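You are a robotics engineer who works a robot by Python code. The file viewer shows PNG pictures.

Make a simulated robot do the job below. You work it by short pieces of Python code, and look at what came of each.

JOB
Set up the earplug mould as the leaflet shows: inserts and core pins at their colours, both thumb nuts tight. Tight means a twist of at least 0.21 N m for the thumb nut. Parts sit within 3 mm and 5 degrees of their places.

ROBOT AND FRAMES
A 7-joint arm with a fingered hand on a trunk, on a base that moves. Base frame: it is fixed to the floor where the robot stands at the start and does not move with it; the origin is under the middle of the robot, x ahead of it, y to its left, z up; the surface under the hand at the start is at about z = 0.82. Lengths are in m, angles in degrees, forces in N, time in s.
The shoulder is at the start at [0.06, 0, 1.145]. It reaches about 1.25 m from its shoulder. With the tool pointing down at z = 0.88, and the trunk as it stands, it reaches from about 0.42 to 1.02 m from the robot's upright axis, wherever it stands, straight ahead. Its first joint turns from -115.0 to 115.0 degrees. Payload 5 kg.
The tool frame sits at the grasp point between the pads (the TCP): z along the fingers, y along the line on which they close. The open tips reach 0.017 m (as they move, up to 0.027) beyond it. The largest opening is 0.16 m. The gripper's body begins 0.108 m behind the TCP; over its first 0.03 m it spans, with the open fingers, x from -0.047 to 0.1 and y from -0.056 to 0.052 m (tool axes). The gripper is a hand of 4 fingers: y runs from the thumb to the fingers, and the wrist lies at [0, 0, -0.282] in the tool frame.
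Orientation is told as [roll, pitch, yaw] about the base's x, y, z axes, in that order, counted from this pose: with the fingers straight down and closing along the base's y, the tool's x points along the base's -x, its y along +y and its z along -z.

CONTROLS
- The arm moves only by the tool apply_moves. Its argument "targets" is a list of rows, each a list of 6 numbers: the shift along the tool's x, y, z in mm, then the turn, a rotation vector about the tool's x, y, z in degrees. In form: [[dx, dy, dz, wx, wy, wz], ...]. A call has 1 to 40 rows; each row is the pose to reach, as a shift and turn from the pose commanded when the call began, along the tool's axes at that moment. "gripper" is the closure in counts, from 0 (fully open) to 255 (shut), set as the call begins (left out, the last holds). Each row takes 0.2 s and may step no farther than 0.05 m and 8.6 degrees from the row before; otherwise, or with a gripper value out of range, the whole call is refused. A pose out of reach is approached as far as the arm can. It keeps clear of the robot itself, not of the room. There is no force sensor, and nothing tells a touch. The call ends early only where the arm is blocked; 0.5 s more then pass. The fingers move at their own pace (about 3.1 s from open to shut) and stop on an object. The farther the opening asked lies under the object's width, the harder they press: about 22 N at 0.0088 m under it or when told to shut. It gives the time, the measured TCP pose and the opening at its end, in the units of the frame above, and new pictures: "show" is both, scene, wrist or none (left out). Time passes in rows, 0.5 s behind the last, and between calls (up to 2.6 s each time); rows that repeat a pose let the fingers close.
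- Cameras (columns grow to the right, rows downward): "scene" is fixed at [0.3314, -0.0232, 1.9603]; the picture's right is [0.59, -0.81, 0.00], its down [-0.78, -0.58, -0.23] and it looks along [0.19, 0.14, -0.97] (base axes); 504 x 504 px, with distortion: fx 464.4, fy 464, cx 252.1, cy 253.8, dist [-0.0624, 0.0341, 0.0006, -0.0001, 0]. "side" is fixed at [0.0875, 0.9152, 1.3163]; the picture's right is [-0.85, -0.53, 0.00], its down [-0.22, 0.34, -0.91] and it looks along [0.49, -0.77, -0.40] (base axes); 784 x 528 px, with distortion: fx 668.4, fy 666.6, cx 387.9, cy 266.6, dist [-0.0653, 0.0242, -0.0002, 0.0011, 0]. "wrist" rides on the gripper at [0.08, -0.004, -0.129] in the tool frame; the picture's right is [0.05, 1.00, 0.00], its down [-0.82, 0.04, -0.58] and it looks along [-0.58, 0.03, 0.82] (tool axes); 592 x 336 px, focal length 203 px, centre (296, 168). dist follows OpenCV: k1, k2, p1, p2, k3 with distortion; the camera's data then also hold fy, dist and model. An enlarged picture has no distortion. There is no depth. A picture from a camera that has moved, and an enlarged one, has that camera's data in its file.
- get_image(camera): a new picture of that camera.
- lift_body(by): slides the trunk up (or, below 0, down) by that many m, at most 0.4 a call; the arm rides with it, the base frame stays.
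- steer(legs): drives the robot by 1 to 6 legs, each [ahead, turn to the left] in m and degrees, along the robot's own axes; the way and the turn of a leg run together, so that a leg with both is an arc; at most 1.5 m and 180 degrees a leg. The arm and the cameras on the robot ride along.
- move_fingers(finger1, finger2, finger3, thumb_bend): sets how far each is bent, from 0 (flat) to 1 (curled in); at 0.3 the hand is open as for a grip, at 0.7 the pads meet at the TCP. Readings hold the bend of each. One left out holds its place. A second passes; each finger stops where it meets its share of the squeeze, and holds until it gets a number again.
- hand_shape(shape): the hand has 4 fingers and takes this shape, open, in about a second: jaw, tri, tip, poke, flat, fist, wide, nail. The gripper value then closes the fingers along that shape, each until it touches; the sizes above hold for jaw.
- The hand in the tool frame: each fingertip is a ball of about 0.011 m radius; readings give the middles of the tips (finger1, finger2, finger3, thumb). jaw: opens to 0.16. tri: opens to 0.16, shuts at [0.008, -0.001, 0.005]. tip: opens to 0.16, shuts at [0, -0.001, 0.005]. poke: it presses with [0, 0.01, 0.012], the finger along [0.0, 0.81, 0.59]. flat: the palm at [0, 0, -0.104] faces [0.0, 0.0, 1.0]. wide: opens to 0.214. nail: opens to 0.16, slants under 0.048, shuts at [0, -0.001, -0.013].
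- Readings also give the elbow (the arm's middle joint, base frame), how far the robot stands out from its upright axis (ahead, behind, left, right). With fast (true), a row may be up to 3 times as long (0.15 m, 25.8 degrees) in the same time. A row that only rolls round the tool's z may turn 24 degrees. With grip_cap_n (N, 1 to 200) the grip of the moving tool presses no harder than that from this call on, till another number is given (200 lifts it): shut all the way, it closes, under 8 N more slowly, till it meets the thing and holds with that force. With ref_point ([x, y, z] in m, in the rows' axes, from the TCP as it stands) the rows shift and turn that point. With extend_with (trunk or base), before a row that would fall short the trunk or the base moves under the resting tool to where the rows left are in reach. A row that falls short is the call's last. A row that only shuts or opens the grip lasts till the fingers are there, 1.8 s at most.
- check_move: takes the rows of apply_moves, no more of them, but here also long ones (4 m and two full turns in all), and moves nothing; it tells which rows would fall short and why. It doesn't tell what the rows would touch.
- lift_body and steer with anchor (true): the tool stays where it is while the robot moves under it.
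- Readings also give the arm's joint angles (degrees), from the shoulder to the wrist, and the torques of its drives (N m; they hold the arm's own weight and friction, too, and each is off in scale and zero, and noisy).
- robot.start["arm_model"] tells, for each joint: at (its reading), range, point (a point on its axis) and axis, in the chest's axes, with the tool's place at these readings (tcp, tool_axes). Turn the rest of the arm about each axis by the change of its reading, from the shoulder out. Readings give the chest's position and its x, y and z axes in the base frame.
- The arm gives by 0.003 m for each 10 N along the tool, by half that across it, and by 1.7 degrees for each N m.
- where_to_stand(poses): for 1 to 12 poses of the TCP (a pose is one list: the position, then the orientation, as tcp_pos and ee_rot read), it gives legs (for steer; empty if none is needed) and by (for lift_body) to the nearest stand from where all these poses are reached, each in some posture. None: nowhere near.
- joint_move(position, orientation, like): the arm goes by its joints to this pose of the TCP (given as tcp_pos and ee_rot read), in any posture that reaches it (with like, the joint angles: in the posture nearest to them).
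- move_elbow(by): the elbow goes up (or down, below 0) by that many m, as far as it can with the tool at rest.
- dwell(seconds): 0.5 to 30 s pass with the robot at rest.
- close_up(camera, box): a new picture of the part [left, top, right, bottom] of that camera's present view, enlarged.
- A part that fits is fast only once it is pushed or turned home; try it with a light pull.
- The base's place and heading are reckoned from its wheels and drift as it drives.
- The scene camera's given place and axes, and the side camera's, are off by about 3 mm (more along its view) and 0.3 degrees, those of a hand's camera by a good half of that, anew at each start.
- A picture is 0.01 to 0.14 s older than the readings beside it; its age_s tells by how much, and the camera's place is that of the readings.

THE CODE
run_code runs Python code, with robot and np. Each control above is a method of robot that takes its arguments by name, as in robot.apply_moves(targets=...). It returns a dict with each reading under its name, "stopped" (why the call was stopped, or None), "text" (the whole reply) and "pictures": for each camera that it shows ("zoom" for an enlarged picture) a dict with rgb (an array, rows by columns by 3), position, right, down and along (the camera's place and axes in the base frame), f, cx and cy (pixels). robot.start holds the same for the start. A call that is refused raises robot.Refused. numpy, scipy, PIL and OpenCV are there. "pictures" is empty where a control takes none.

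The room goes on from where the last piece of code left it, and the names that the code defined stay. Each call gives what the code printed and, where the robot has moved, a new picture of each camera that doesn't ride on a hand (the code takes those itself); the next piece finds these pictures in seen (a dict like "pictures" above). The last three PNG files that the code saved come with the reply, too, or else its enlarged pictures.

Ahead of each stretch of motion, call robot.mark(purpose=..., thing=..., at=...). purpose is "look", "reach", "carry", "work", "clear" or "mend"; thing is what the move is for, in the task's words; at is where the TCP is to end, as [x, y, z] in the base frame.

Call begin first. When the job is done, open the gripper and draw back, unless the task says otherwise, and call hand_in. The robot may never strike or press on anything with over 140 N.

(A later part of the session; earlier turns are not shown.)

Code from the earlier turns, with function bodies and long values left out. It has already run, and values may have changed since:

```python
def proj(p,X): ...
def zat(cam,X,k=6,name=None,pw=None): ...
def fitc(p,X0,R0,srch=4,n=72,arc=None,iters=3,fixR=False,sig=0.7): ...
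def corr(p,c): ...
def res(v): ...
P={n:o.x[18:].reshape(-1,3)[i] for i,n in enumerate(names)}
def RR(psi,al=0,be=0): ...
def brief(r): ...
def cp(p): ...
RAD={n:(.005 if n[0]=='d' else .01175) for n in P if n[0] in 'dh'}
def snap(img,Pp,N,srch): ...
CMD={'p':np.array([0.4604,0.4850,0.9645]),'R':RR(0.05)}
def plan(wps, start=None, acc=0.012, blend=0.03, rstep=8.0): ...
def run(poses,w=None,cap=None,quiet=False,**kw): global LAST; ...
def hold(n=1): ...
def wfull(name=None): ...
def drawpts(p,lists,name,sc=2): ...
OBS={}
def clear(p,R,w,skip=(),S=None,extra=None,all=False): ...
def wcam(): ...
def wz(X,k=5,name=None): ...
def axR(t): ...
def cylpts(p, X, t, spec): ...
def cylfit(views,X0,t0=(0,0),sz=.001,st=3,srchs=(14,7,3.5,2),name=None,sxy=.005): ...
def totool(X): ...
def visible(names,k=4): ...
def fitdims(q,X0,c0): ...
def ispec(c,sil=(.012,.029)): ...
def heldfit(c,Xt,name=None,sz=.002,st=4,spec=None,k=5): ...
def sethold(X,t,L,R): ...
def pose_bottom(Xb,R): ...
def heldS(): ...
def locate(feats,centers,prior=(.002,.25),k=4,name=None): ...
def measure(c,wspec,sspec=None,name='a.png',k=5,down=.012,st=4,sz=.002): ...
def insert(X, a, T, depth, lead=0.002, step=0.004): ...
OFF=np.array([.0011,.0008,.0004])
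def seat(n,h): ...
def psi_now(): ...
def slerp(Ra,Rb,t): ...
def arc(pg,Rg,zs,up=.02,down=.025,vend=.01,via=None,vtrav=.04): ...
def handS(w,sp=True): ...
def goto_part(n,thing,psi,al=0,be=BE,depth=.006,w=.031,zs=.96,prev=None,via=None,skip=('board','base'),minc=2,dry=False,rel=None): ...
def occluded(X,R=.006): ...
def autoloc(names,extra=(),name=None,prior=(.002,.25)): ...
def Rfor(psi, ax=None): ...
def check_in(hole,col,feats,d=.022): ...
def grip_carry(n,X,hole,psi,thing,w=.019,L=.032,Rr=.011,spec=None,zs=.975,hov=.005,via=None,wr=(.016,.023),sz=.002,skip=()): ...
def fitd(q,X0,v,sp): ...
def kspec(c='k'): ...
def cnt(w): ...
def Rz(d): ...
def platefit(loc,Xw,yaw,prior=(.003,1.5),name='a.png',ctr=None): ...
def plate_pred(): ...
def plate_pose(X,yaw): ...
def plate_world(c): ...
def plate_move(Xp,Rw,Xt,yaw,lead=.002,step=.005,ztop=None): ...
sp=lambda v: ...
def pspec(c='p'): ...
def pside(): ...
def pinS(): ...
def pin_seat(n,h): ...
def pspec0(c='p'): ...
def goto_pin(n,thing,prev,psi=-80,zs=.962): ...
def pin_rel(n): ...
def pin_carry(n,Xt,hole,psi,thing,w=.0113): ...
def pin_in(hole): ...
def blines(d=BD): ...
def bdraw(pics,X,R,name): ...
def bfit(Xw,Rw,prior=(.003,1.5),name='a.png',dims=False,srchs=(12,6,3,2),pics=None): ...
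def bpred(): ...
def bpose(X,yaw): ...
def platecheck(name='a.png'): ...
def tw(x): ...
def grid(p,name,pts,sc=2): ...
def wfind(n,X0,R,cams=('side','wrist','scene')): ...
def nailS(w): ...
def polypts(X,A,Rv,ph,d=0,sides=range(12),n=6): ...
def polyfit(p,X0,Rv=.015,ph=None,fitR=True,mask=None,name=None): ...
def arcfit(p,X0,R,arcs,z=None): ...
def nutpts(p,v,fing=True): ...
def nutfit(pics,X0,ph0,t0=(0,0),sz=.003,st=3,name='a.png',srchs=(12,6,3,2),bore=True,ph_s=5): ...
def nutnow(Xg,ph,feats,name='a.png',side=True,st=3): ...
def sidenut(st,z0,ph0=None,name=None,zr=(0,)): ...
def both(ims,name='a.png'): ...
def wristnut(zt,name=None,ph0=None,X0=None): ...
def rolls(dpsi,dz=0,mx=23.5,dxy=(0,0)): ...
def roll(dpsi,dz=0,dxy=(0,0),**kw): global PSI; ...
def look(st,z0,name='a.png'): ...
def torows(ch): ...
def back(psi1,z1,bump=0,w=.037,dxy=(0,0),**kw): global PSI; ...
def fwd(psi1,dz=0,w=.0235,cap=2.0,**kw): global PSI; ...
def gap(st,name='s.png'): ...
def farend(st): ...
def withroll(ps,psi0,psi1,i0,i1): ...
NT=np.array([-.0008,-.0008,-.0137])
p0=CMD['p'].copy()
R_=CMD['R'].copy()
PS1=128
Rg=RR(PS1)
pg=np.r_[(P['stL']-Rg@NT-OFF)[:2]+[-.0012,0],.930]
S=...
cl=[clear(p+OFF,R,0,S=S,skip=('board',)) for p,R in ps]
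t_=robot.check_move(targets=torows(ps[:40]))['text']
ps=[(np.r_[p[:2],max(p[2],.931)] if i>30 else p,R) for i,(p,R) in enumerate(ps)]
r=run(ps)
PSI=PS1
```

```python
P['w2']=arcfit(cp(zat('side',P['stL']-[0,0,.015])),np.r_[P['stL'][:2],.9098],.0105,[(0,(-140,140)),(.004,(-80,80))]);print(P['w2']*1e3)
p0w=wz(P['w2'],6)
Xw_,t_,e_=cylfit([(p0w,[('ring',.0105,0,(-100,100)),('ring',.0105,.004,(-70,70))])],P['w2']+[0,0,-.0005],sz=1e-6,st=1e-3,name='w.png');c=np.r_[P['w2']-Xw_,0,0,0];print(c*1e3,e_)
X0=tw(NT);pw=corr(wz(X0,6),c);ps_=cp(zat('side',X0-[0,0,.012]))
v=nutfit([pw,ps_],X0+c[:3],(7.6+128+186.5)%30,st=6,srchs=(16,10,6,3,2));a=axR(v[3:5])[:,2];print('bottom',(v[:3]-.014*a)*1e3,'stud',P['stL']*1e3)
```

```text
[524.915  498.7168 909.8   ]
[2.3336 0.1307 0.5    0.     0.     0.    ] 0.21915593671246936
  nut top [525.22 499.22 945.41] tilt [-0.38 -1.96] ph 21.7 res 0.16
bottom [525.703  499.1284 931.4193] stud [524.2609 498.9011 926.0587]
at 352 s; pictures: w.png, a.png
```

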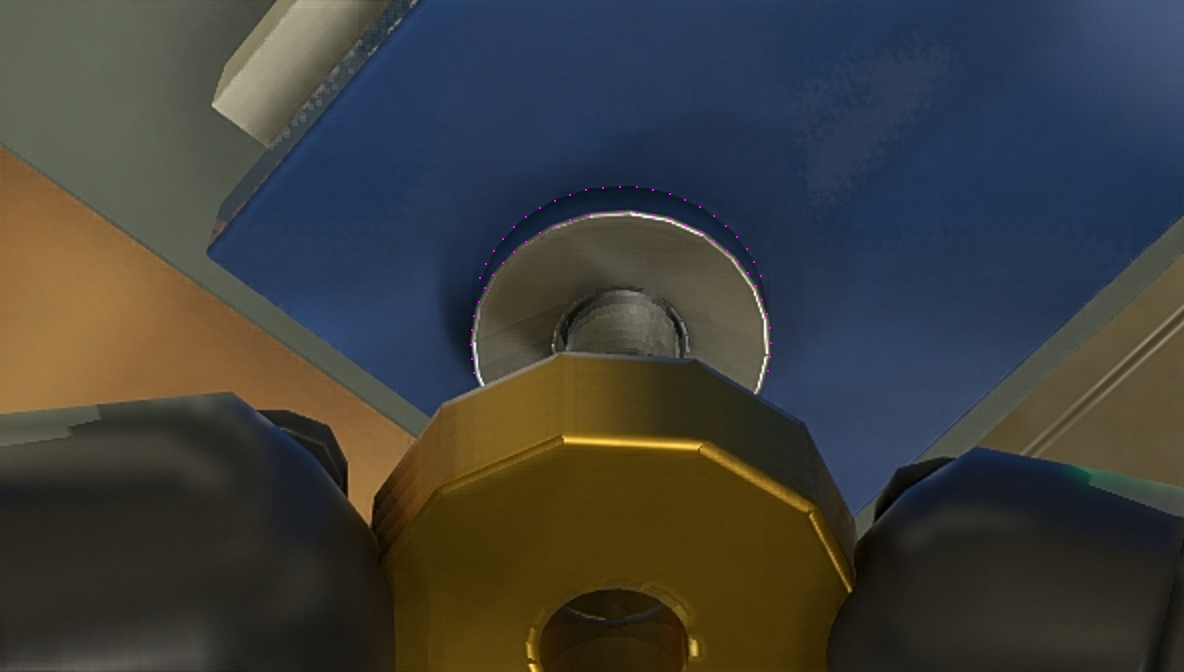

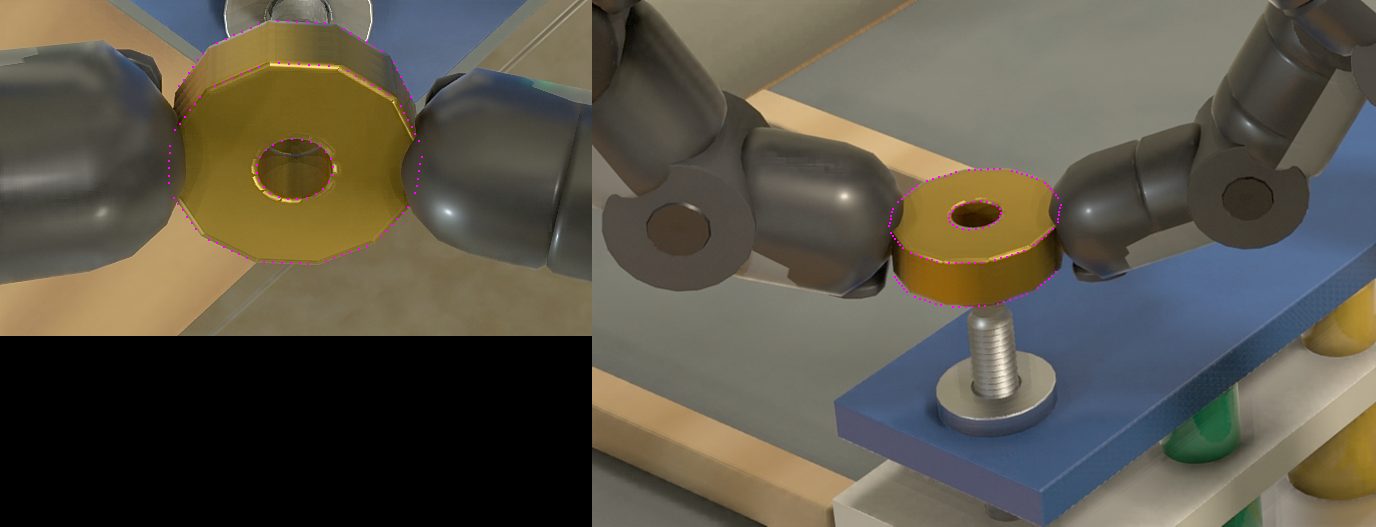

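```python
p1=CMD['p']+[-.0011,-.00025,0]
r=run(plan([(p1-[0,0,.003],CMD['R'],.003,.001),(p1-[0,0,.012],CMD['R'],.003)],acc=.002));brief(r)
z,t,ph,ph2=look('stL',.9334)
```

```text
[6 rows] t=353.1 cmd=[0.5207 0.4967 0.919 ] err=[-0.9 -0.2 -0.4] [-0.1 -0.2  0.1] w=0.0242 j7=-133.8 stop=None
t 353.1 tcp [0.5198, 0.4965, 0.9186] rot [-0.1, 0.2, 128.1] w 0.0242 stop None
  j [-2.1, 48.8, 71.5, 95.9, -48.7, 72.3, -133.8] el [0.4414, 0.0558, 1.3144] tq [1.39, -30.62, 8.41, -8.45, 0.0, 0.15, 0.43]
  tips [[0.03, 0.1116, -0.0042], [0.0006, 0.0207, -0.012], [-0.03, 0.1109, -0.0044], [-0.0002, -0.027, -0.0142]] bend [0.14, 0.7, 0.13, 0.53]
  side: top 932.96 lat 0.25 ph 20.8 score 49
  wrist: nut top in tool [ -0.82  -0.52 -12.96] ph 21.1
at 353 s; pictures: scene, side, a.png
```

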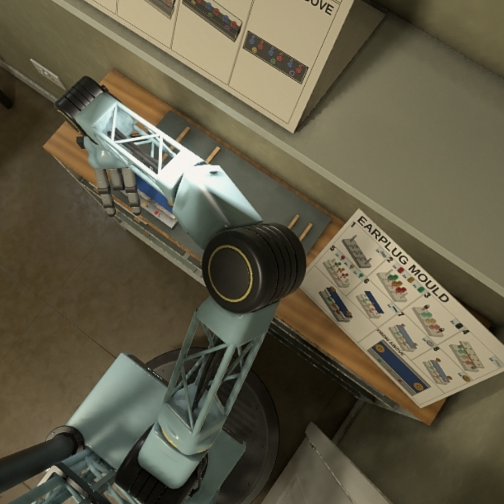

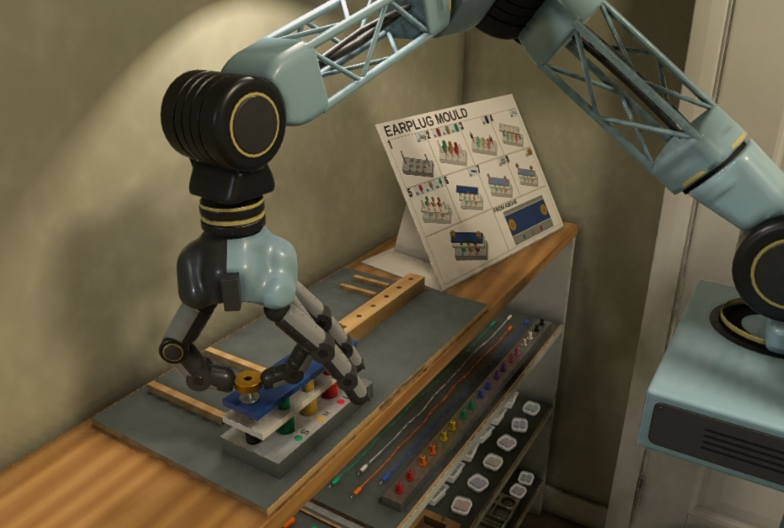

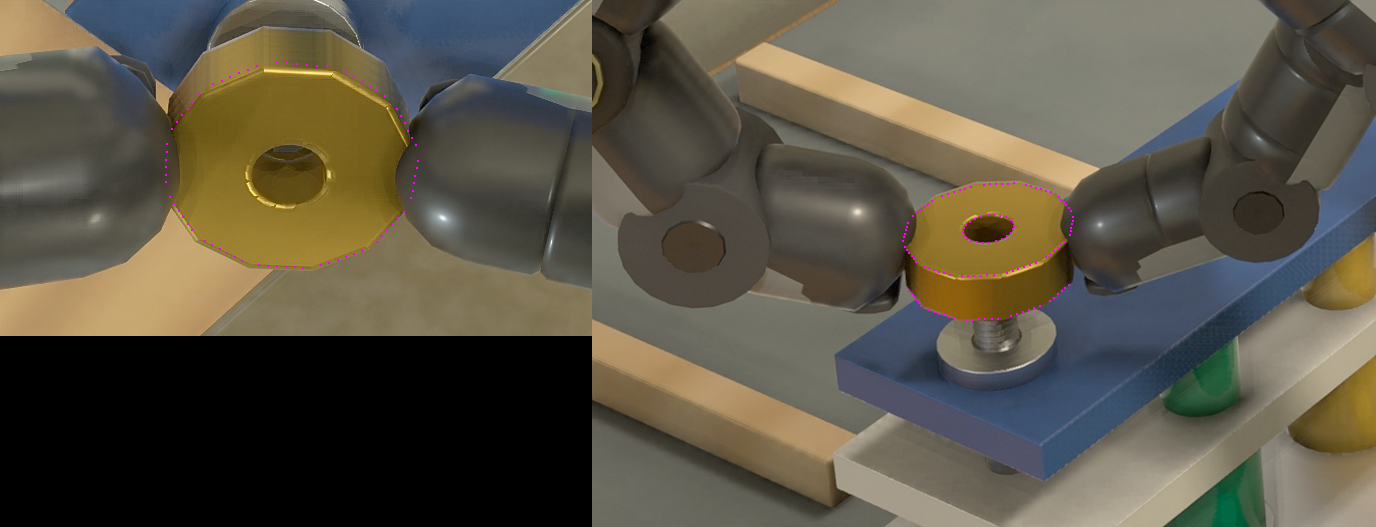

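```python
r=run(plan([(CMD['p']+[.0001,.0002,-.0078],CMD['R'],.003)],acc=.002))
z,t,ph,ph2=look('stL',.928,'a0.png')
robot.mark(purpose='work',thing='thumb nut',at=list(CMD['p']))
Sg=np.r_[nailS(.028),[(x,.137,-.011,.004) for x in(-.033,.033)]]
print([(a,clear(CMD['p']+OFF,RR(a),0,S=Sg,skip=('w2','stL','blue'))) for a in(135,140,145,150,-140,-145,-150,-155)])
r=roll(-148-PSI,cap=2.5)
z,t,ph,ph2=look('stL',.927)
```

```text
[5 rows] t=354.2 cmd=[0.5208 0.4969 0.9112] err=[1.2 0.9 1.2] [-0.02 -0.14  0.1 ] w=0.0248 j7=-133.7 stop=None
  side: top 928.61 lat -0.18 ph 21.5 score 49
  wrist: nut top in tool [  0.22   0.22 -16.41] ph 21.1
[(135, (17.4, 'xmG0')), (140, (16.7, 'xmG0')), (145, (16.3, 'xmG0')), (150, (16.0, 'xmG0')), (-140, (17.0, 'xmG1')), (-145, (16.7, 'xmG1')), (-150, (13.1, 'n1')), (-155, (3.2, 'n1'))]
[13 rows] t=357.7 cmd=[0.5208 0.4969 0.9112] err=[ 1.4 -1.2 -0.9] [ 0.03  0.14 -0.4 ] w=0.0248 j7=118.2 stop=None
  psi -148 bend [0.12, 0.7, 0.12, 0.53] tips [[30.3, 113.6, -5.2], [0.4, 22.5, -12.1], [-29.7, 113.5, -5.3], [0.5, -25.7, -14.0]] tq [-0.1, -30.12, 2.57, -10.58, 0.34, 0.7, 0.41]
  side: top 927.71 lat -0.14 ph 18.4 score 31
  wrist: nut top in tool [  0.38  -0.04 -15.51] ph 18.3
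at 358 s; pictures: scene, side, a0.png, a.png
```

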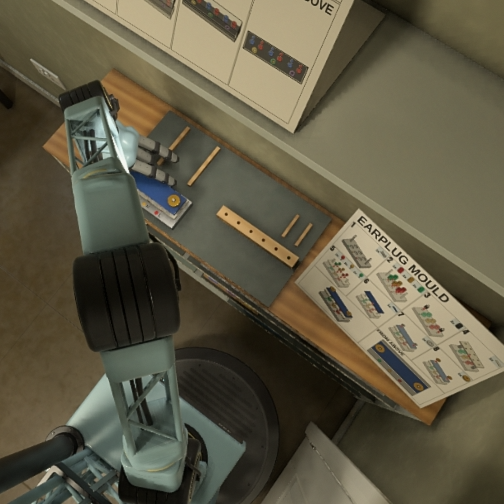

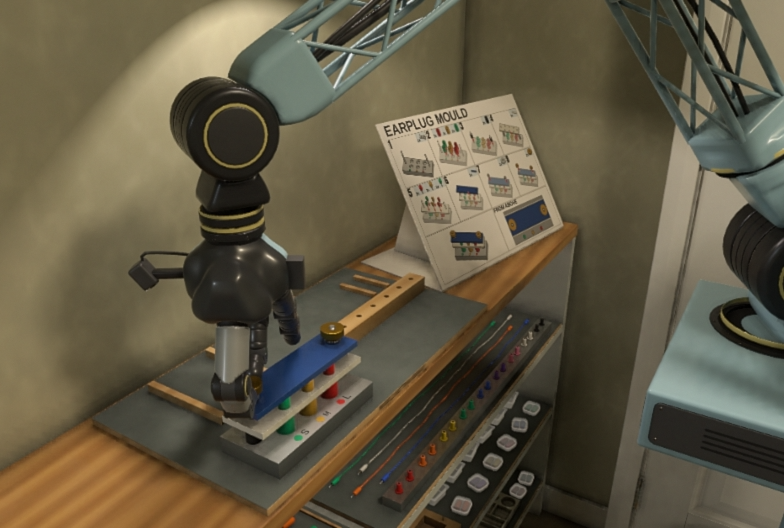

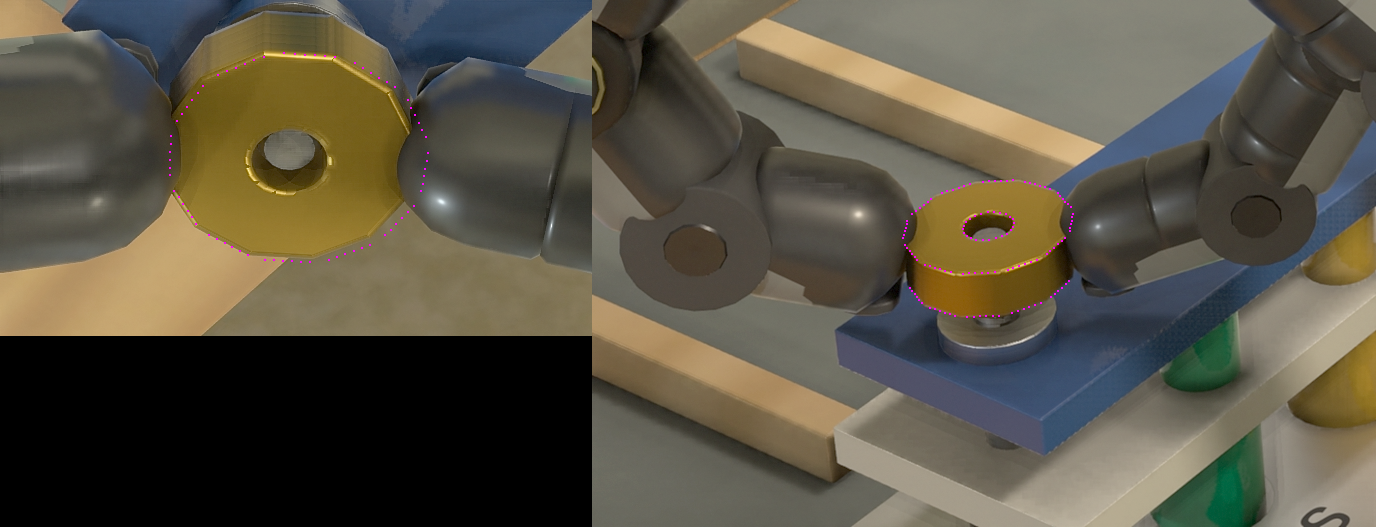

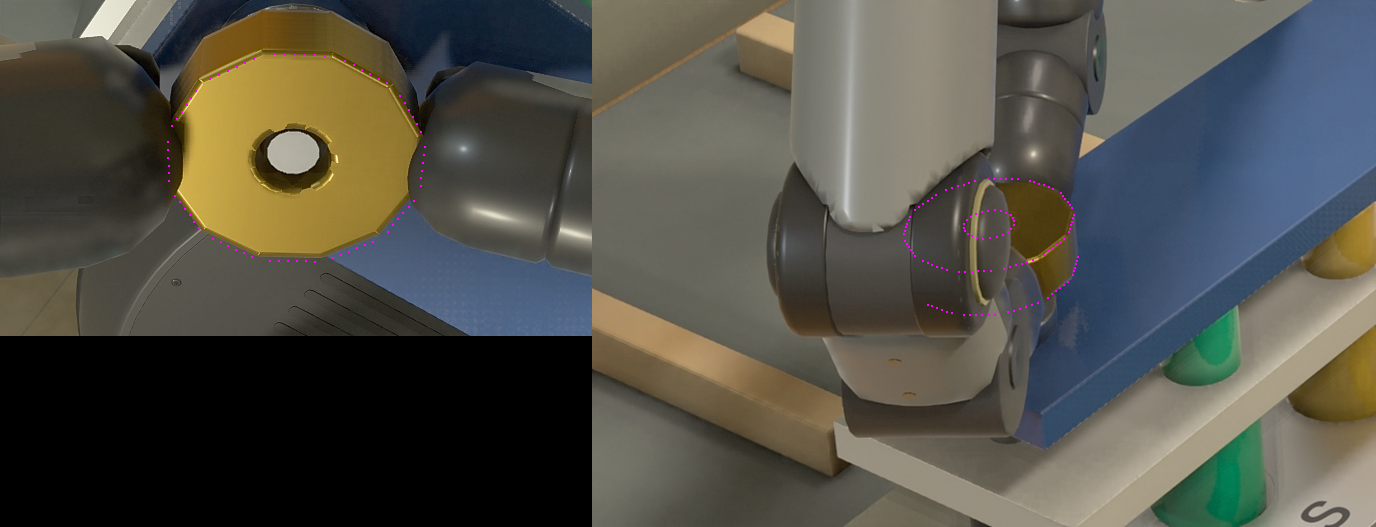

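```python
def startpsi(ph,hi): return hi-((hi-(ph+15))%30)
zn=.9277;phn=18.3
for k in range(2):
    zt=max(zn-.0168,.908)
    r=back(startpsi(phn,142),zt);zn,t,ph,ph2=look('stL',zn,'a0.png')
    r=fwd(-143,dz=-min(.0008,zt-.908),cap=3);zn-=.0009
    t,phn,im=wristnut(0,X0=np.r_[tw([0,0,0])[:2],zn-.0006],name='w.png')
    print(r['joint angles'],r['elbow'])
```

```text
[14 rows] t=362.2 cmd=[0.5208 0.4969 0.9109] err=[ 0.6  1.  -0.7] [-0.05  0.08  0.1 ] w=0.0368 j7=-122.6 stop=None
  side: top 927.66 lat -0.14 ph 17.8 score 66
  wrist: nut top in tool [ -0.75  -0.6  -15.76] ph 18.2
[14 rows] t=366.4 cmd=[0.5208 0.4969 0.9101] err=[ 1.  -0.4 -1. ] [ 0.2 -0.1 -0.2] w=0.025 j7=113.8 stop=None
  bend [0.09, 0.7, 0.14, 0.54] tq [0.25, -28.99, 3.29, -11.77, 0.2, -0.04, 0.46]
  wrist: nut top in tool [  1.02   0.15 -15.66] ph 24.8
[-25.7, 30.8, 29.1, 96.3, -17.0, 57.2, 113.8] [0.312, 0.1406, 1.4072]
[14 rows] t=370.9 cmd=[0.5208 0.4969 0.91  ] err=[1.  1.  1.1] [ 0.14 -0.01  0.41] w=0.0359 j7=-128.6 stop=None
  side: top 926.77 lat -0.10 ph 24.3 score 66
  wrist: nut top in tool [ -0.93  -0.22 -15.8 ] ph 24.0
[14 rows] t=375.1 cmd=[0.5208 0.4969 0.9092] err=[ 1.6 -0.1 -1. ] [ 0.2  0.4 -0.4] w=0.0248 j7=114.0 stop=None
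  bend [0.14, 0.7, 0.14, 0.54] tq [1.73, -30.53, 2.7, -11.35, 0.16, 0.51, 0.51]
  wrist: nut top in tool [  0.88  -0.47 -15.7 ] ph 21.3
[-25.5, 31.0, 29.4, 96.1, -17.0, 57.5, 114.0] [0.3087, 0.144, 1.4035]
at 375 s; pictures: scene, side, a0.png, w.png
```

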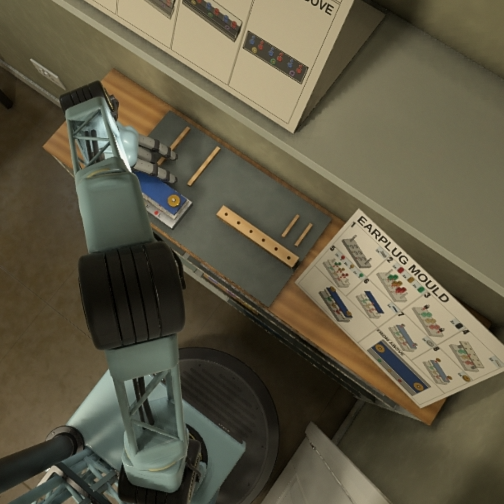

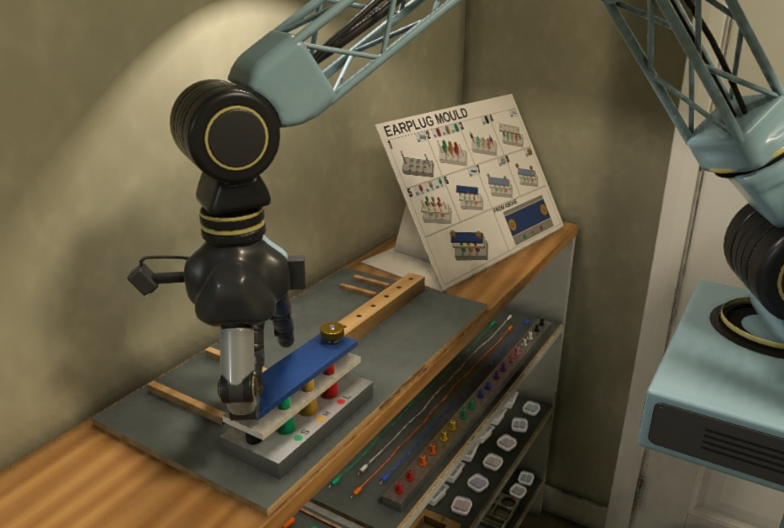

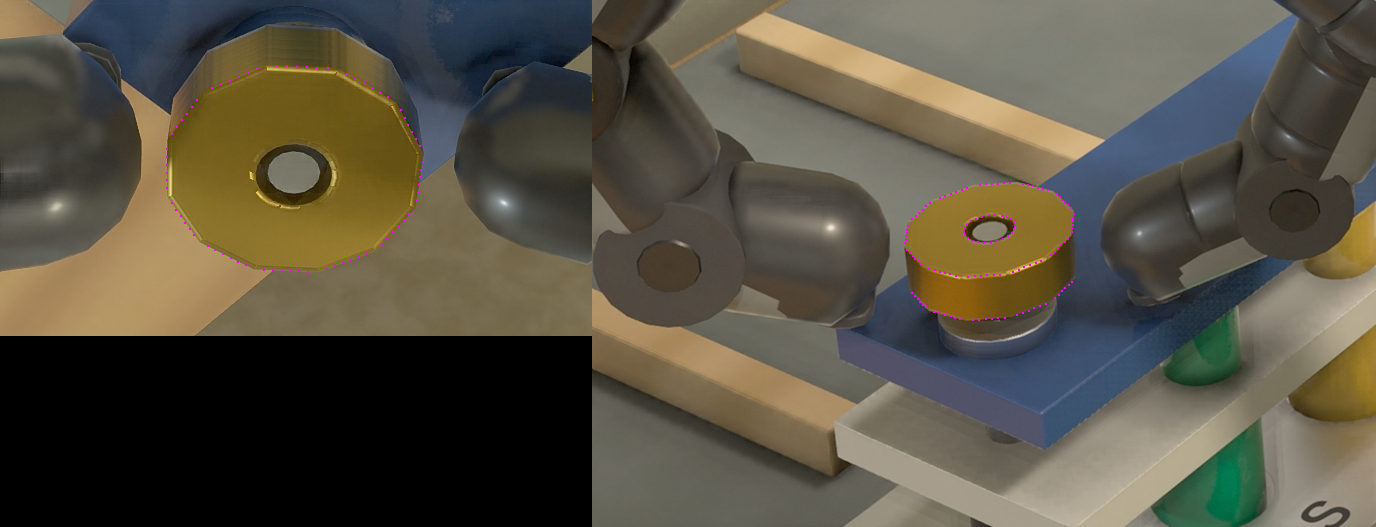

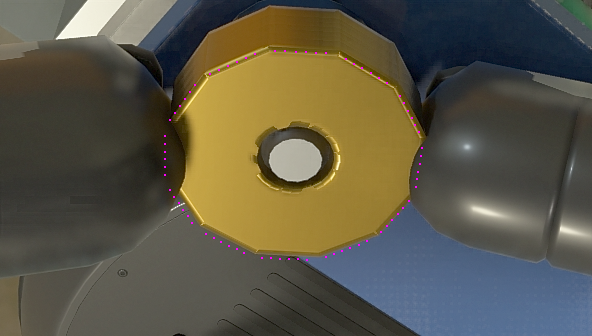

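```python
for k in range(2):
    zt=max(zn-.0168,.908)
    r=back(startpsi(phn,142),zt);zn,t,ph,ph2=look('stL',zn,'a0.png')
    r=fwd(-143,dz=-min(.0008,zt-.908),cap=3);zn-=.0009
    t,phn,im=wristnut(0,X0=np.r_[tw([0,0,0])[:2],zn-.0006],name='w.png')
print(zn)
```

```text
[14 rows] t=379.8 cmd=[0.5208 0.4969 0.9091] err=[0.4 0.2 0.6] [-0.12  0.16  0.22] w=0.0371 j7=-125.1 stop=None
  side: top 925.83 lat -0.07 ph 20.7 score 69
  wrist: nut top in tool [ -1.    -0.77 -15.76] ph 20.8
[14 rows] t=383.9 cmd=[0.5208 0.4969 0.9083] err=[ 1.1 -0.7 -0.3] [ 0.08  0.06 -0.6 ] w=0.0254 j7=114.5 stop=None
  bend [0.14, 0.7, 0.14, 0.54] tq [0.72, -29.57, 3.27, -10.96, 0.27, 0.36, 0.5]
  wrist: nut top in tool [  0.83  -0.34 -15.66] ph 25.5
[14 rows] t=388.7 cmd=[0.5208 0.4969 0.9081] err=[ 1.3 -1.4 -0.5] [-0.07  0.08  0.21] w=0.0365 j7=-128.8 stop=None
  side: top 924.89 lat -0.02 ph 24.2 score 65
  wrist: nut top in tool [  0.33  -0.94 -15.76] ph 24.2
[14 rows] t=392.8 cmd=[0.5208 0.4969 0.908 ] err=[ 1.8 -0.9 -0.4] [ 0.12  0.34 -0.5 ] w=0.0242 j7=114.3 stop=None
  bend [0.11, 0.7, 0.12, 0.53] tq [-0.22, -29.29, 3.8, -10.91, 0.43, 0.33, 0.39]
  wrist: nut top in tool [  0.59  -0.39 -14.99] ph 24.0
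0.9239904696219999
at 393 s; pictures: scene, side, a0.png, w.png
```

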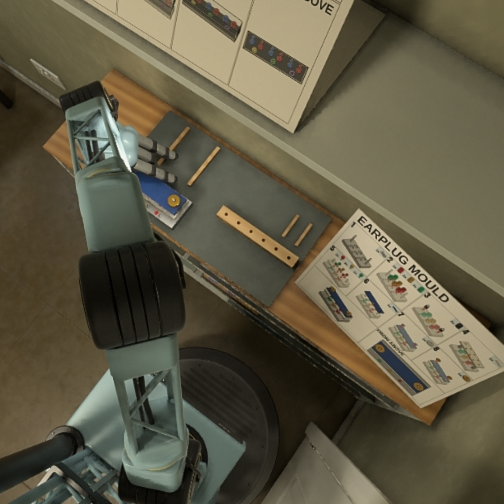

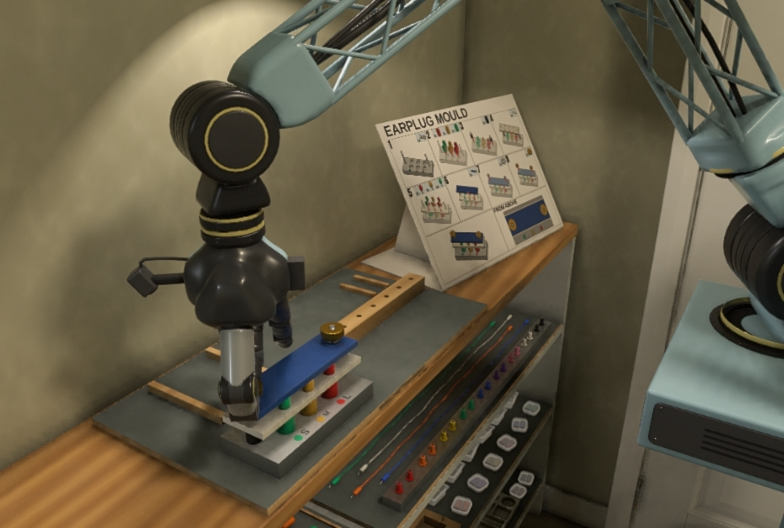

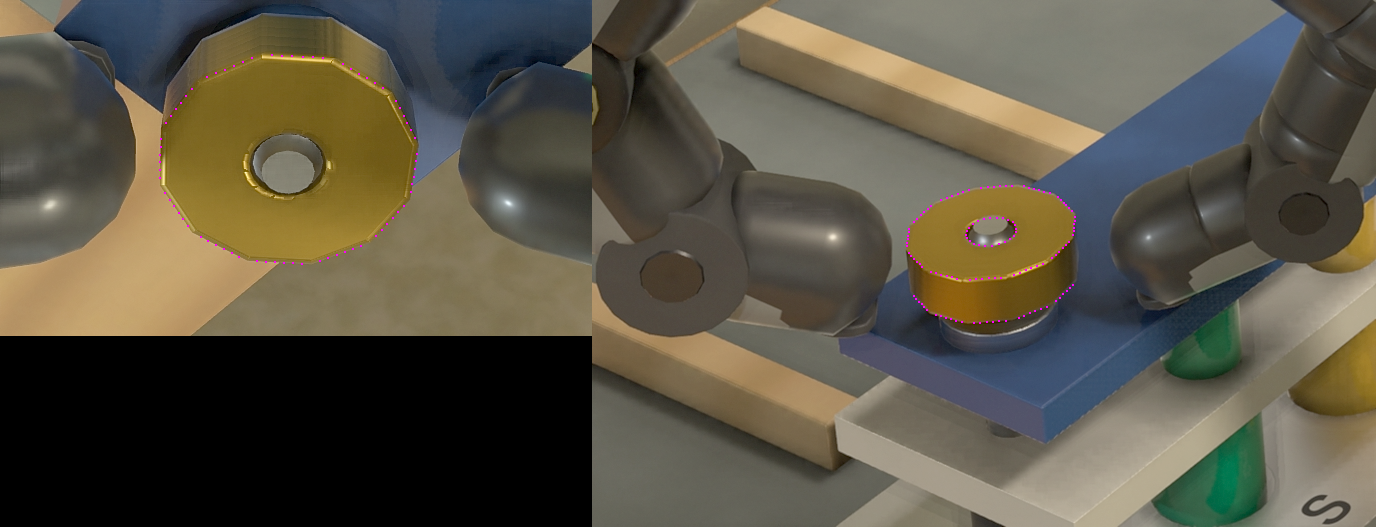

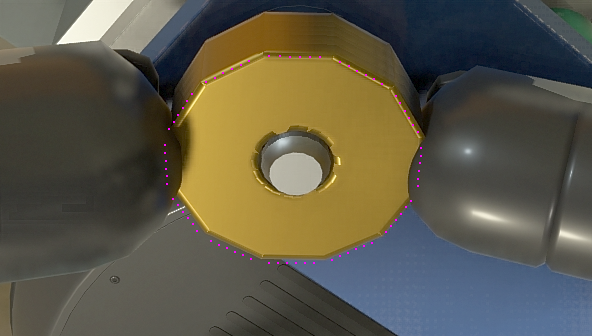

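```python
r=robot.get_image(camera='scene');print(r.keys());print(r['text'])
r=robot.check_move(targets=[[0,0,0,0,0,0]]);print(r.keys())
r=robot.close_up(camera='wrist',box=[200,100,400,220]);print(r.keys())
```

```text
dict_keys(['stopped', 'text', 'taken', 'pictures'])
taken
dict_keys(['stopped', 'text', 'every row is in reach', 'fingertips at the last pose, as now bent (base frame)', 'pictures'])
dict_keys(['stopped', 'text', '2.80 times; it has an f, cx and cy of its own', 'pictures'])
at 393 s; pictures: scene, side, 950_zoom.png
```

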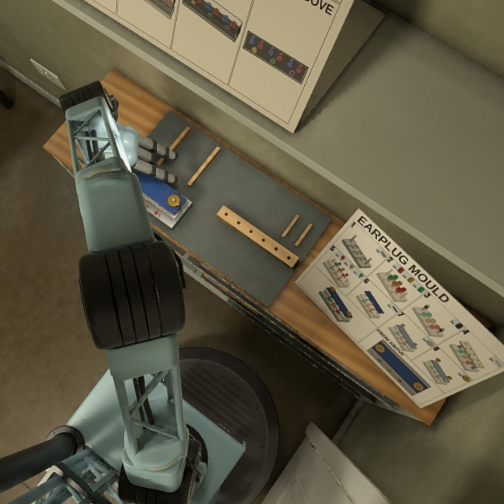

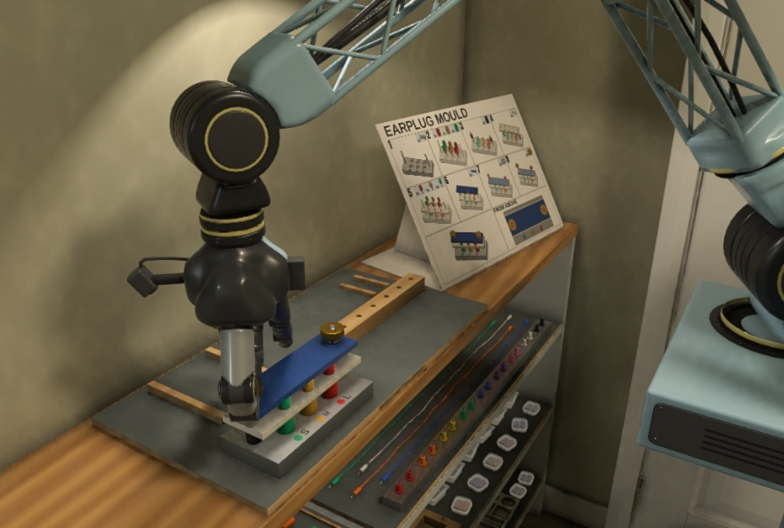

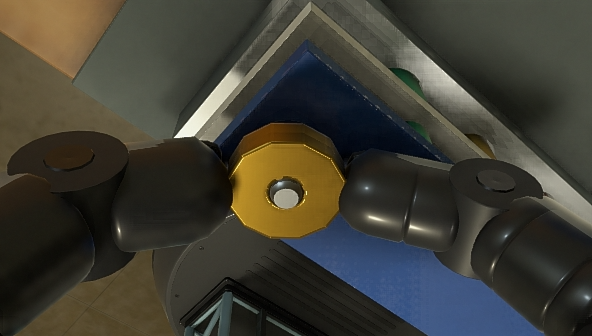

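```python
r=back(99,.907,dxy=(-.0002,0));zn,t,ph,ph2=look('stL',.924,'a0.png');farend('stL');farend('stR')
r=run(hold(1),w=.020,cap=10);brief(r)
r=robot.dwell(seconds=1.0);LAST=r;brief(r)
wfull('w.png');zat('side',P['stL']-[0,0,.01],4,'s.png');
```

```text
[13 rows] t=397.1 cmd=[0.5206 0.4969 0.907 ] err=[ 1.1 -0.3 -0.1] [ 0.18  0.13 -0.1 ] w=0.038 j7=-99.7 stop=None
  side: top 923.93 lat -0.03 ph 22.7 score 67
  wrist: nut top in tool [ -1.35  -0.44 -15.93] ph 24.0
  washer w2 top 909.88
  washer w1 top 909.11
[1 rows] t=398.6 cmd=[0.5206 0.4969 0.907 ] err=[1.8 1.6 0.3] [ 0.1   0.02 -0.2 ] w=0.0245 j7=-99.4 stop=None
t 398.6 tcp [0.5224, 0.4985, 0.9073] rot [0.0, -0.1, 98.8] w 0.0245 stop None
  j [0.2, 56.6, 79.5, 96.4, -57.0, 77.6, -99.4] el [0.479, 0.041, 1.2611] tq [1.01, -31.2, 10.37, -8.13, 0.23, 0.22, 0.32]
  tips [[0.0296, 0.1102, -0.0041], [-0.0001, 0.0212, -0.0134], [-0.0291, 0.1108, -0.0033], [0.0009, -0.0263, -0.0147]] bend [0.14, 0.71, 0.14, 0.53]
t 399.6 tcp [0.5224, 0.4985, 0.9077] rot [0.1, -0.1, 98.8] w 0.0231 stop None
  j [0.2, 56.6, 79.5, 96.3, -56.9, 77.7, -99.5] el [0.479, 0.041, 1.2611] tq [1.59, -30.72, 10.19, -7.85, 0.33, 0.11, 0.33]
  tips [[0.03, 0.0937, 0.004], [-0.0004, 0.0206, -0.0125], [-0.0302, 0.0937, 0.0045], [0.0005, -0.0262, -0.0141]] bend [0.27, 0.7, 0.27, 0.54]
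at 400 s; pictures: scene, side, a0.png, w.png, s.png
```

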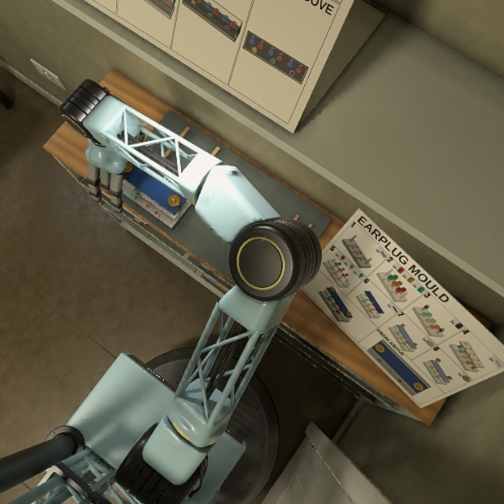

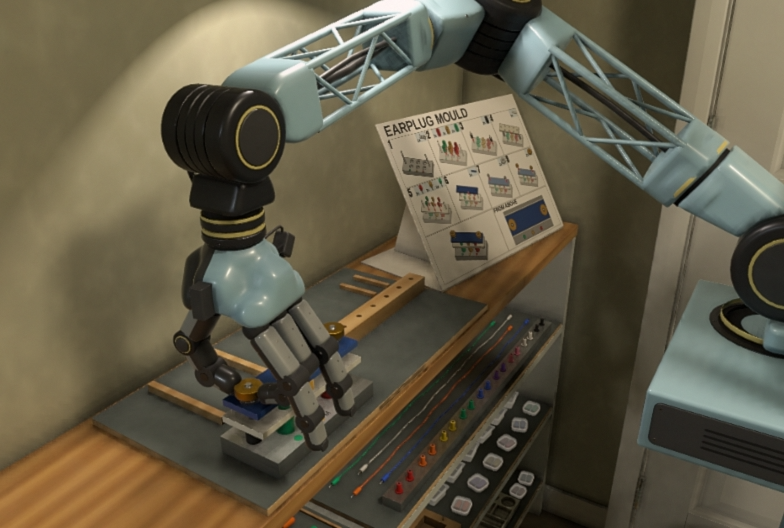

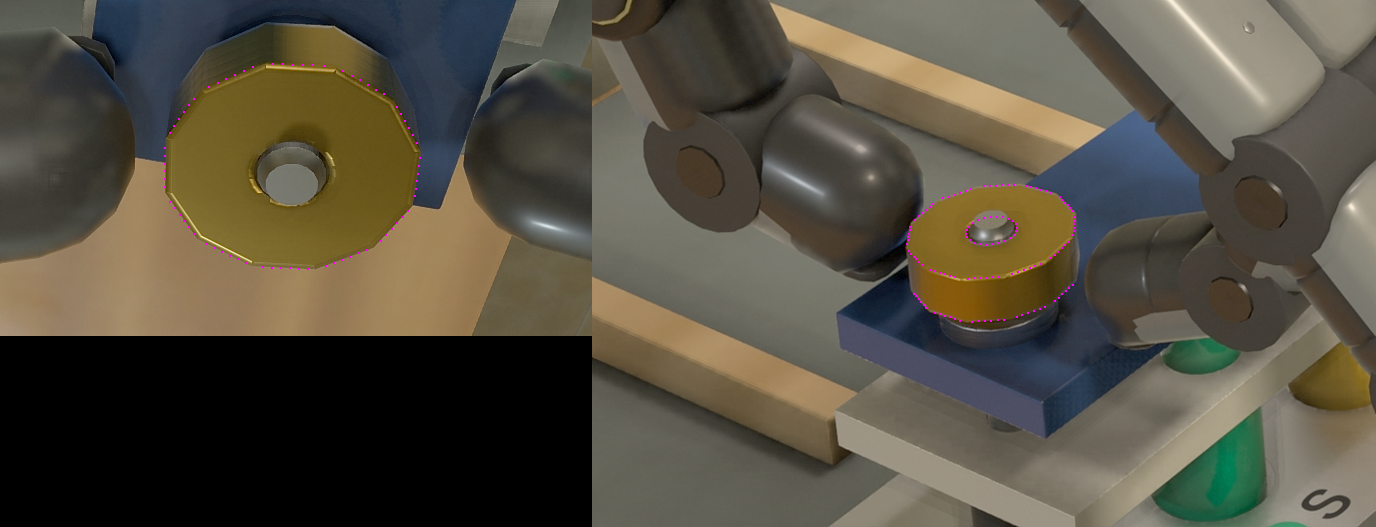

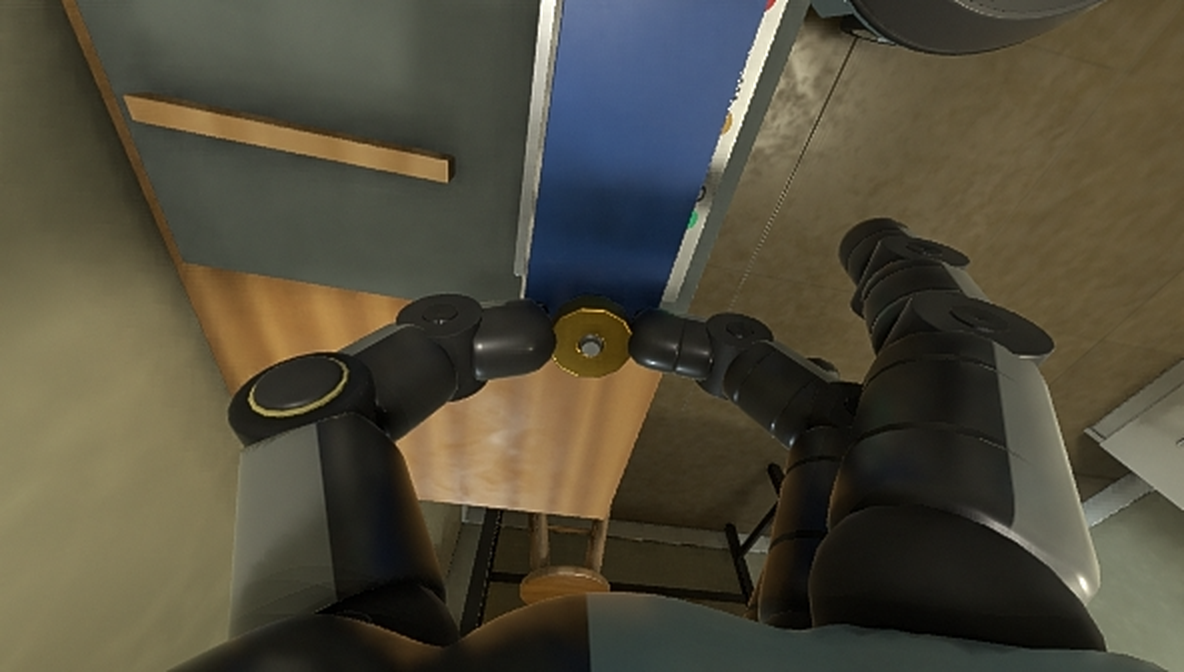

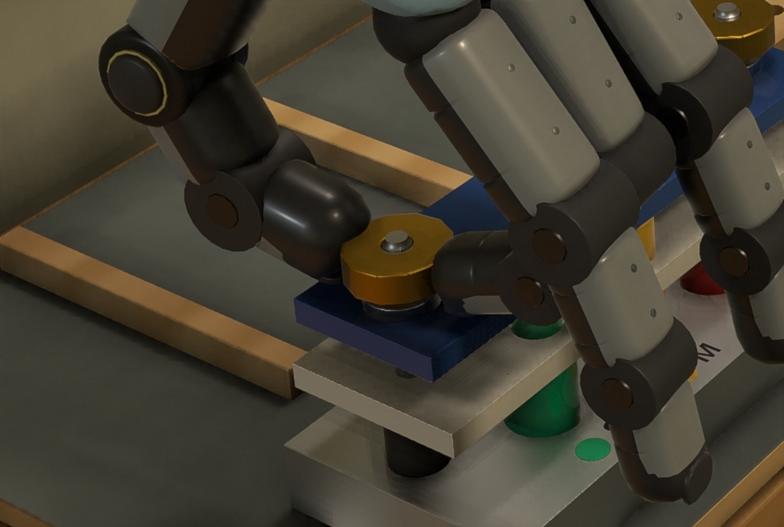

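```python
def slow(dpsi,mx=12,**kw):
    global PSI
    r=run(rolls(dpsi,0,mx=mx),**kw);PSI+=dpsi;print('  psi',PSI,'bend',r['bend'],'tq',r['joint torques'],'rot',r['ee_rot']);return r
def nutphase(zn,name='w.png'):
    X0=np.r_[tw([0,0,0])[:2],zn-.0006];p=wz(X0,6)
    def mask(Q):
        t=(Q-CMD['p']-OFF)@CMD['R'];return (abs(t[:,0])>.006)*1.
    X,_,ph=polyfit(p,X0,fitR=False,mask=mask);t=totool(X);print('  nut in tool',(t*1e3).round(2),'ph',round(ph,1),'rel to pads',round((ph+15-PSI+15)%30-15,1))
    q=dict(p);q['rgb']=(255*(p['rgb']/255.)**.65).astype('uint8');drawpts(q,[proj(p,polypts(X,np.eye(3),.015,ph)[0])],name,sc=2);return ph
def dots():
    for n in('dG','dR'):
        p=cp(zat('side',P[n]));X,R_,_,e=fitc(p,P[n],RAD[n],srch=8);print('  ',n,((X-P[n])*1e3).round(2),round(e,2))
nutphase(.9239,None);dots()
r=slow(-100,mx=18);nutphase(.9236);dots();farend('stL');
```

```text
nut in tool [ -1.18  -0.34 -15.9 ] ph 23.1 rel to pads -0.9
   dG [ 0.15 -0.29  0.  ] 0.13
   dR [ 1.06 -0.01  0.  ] 0.7
[7 rows] t=401.4 cmd=[0.5206 0.4969 0.907 ] err=[0.5 0.1 0.2] [-0.1  0.2 -0.3] w=0.0232 j7=-9.5 stop=None
  psi -1 bend [0.27, 0.7, 0.27, 0.54] tq [3.38, -29.39, 5.4, -9.99, -0.55, 0.88, 0.48] rot [-0.1, 0.2, -1.3]
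  nut in tool [ -0.78  -0.51 -15.6 ] ph 20.3 rel to pads 6.3
   dG [ 0.14 -0.3   0.  ] 0.12
   dR [ 0.13 -0.26  0.  ] 0.12
  washer w2 top 909.55
at 401 s; pictures: scene, side, w.png
```

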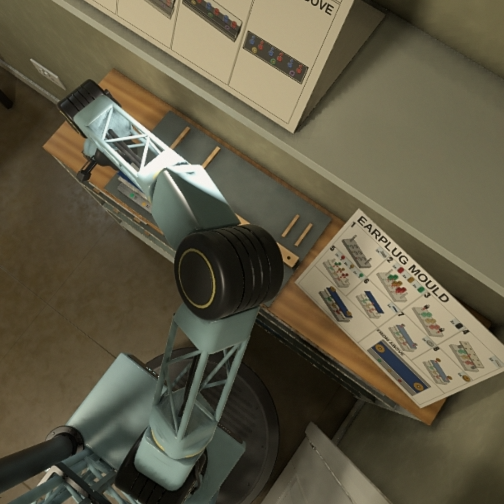

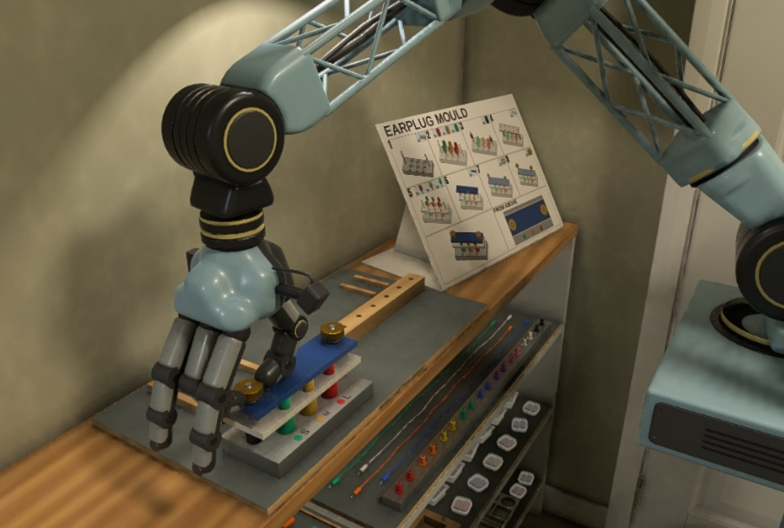

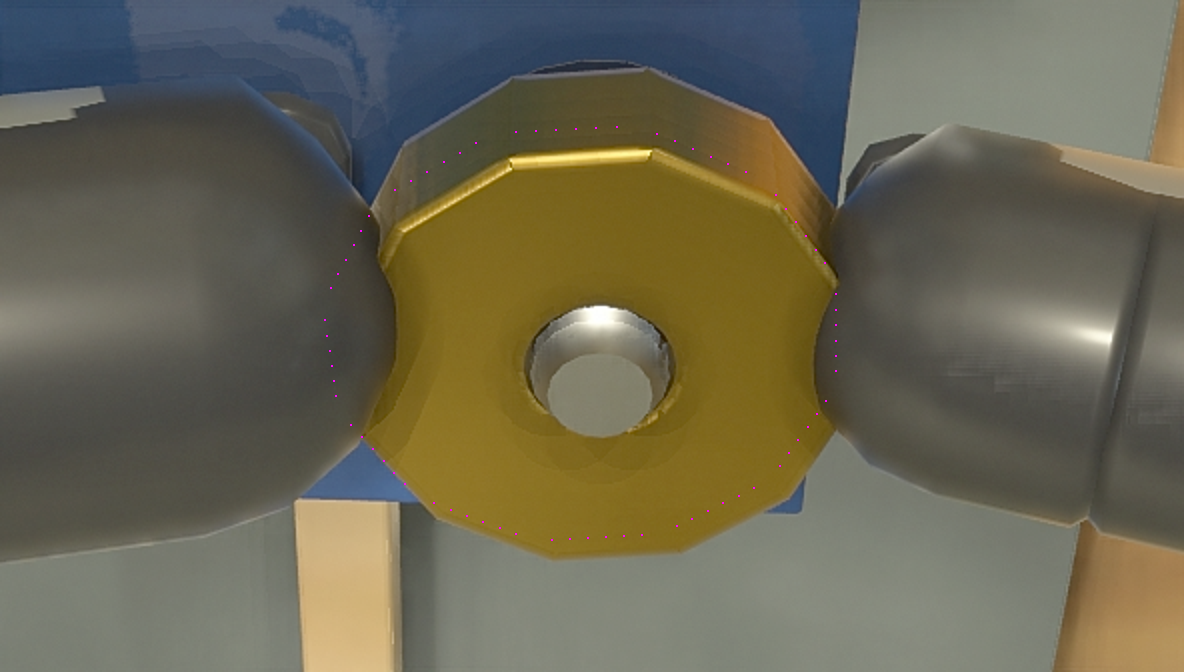

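```python
def nutphase(zn,name='w.png',quiet=False):
    X0=np.r_[tw([0,0,0])[:2],zn-.0006];p=wz(X0,6);best=None
    for dx in(-.0015,0,.0015):
        for dy in(-.0012,0,.0012):
            X,Rf,_,e=fitc(p,X0+CMD['R']@[dx,dy,0],.0045,srch=7,fixR=True)
            def mask(Q):
                t=(Q-CMD['p']-OFF)@CMD['R'];return (abs(t[:,0]-totool(X)[0])>.007)*1.
            X2,_,ph=polyfit(p,X,Rv=.0149,fitR=False,mask=mask)
            Q,T=polypts(X2,np.eye(3),.0149,ph);A=proj(p,Q);T=proj(p,Q+1e-3*T)-A;T/=np.linalg.norm(T,axis=1)[:,None];N=np.c_[T[:,1],-T[:,0]];E,w=snap(p['_g'],A,N,4)
            sc=(w*mask(Q)*np.exp(-(np.sum((E-A)*N,1)/1.5)**2)).sum()
            if best is None or sc>best[0]:best=(sc,X2,ph)
    sc,X,ph=best;t=totool(X);print('  nut in tool',(t*1e3).round(2),'ph',round(ph,1),'rel to pads',round((ph+15-PSI+15)%30-15,1),'score',round(sc))
    q=dict(p);q['rgb']=(255*(p['rgb']/255.)**.65).astype('uint8');drawpts(q,[proj(p,polypts(X,np.eye(3),.0149,ph)[0])],name,sc=2);return ph,t
nutphase(.9236);z,ph,_=sidenut('stL',.9236,name='s.png')
```

```text
nut in tool [ -2.36   0.79 -15.6 ] ph 21.1 rel to pads 7.1 score 25
  side: top 923.36 lat 0.01 ph 21.1 score 40
at 401 s; pictures: w.png, s.png
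```

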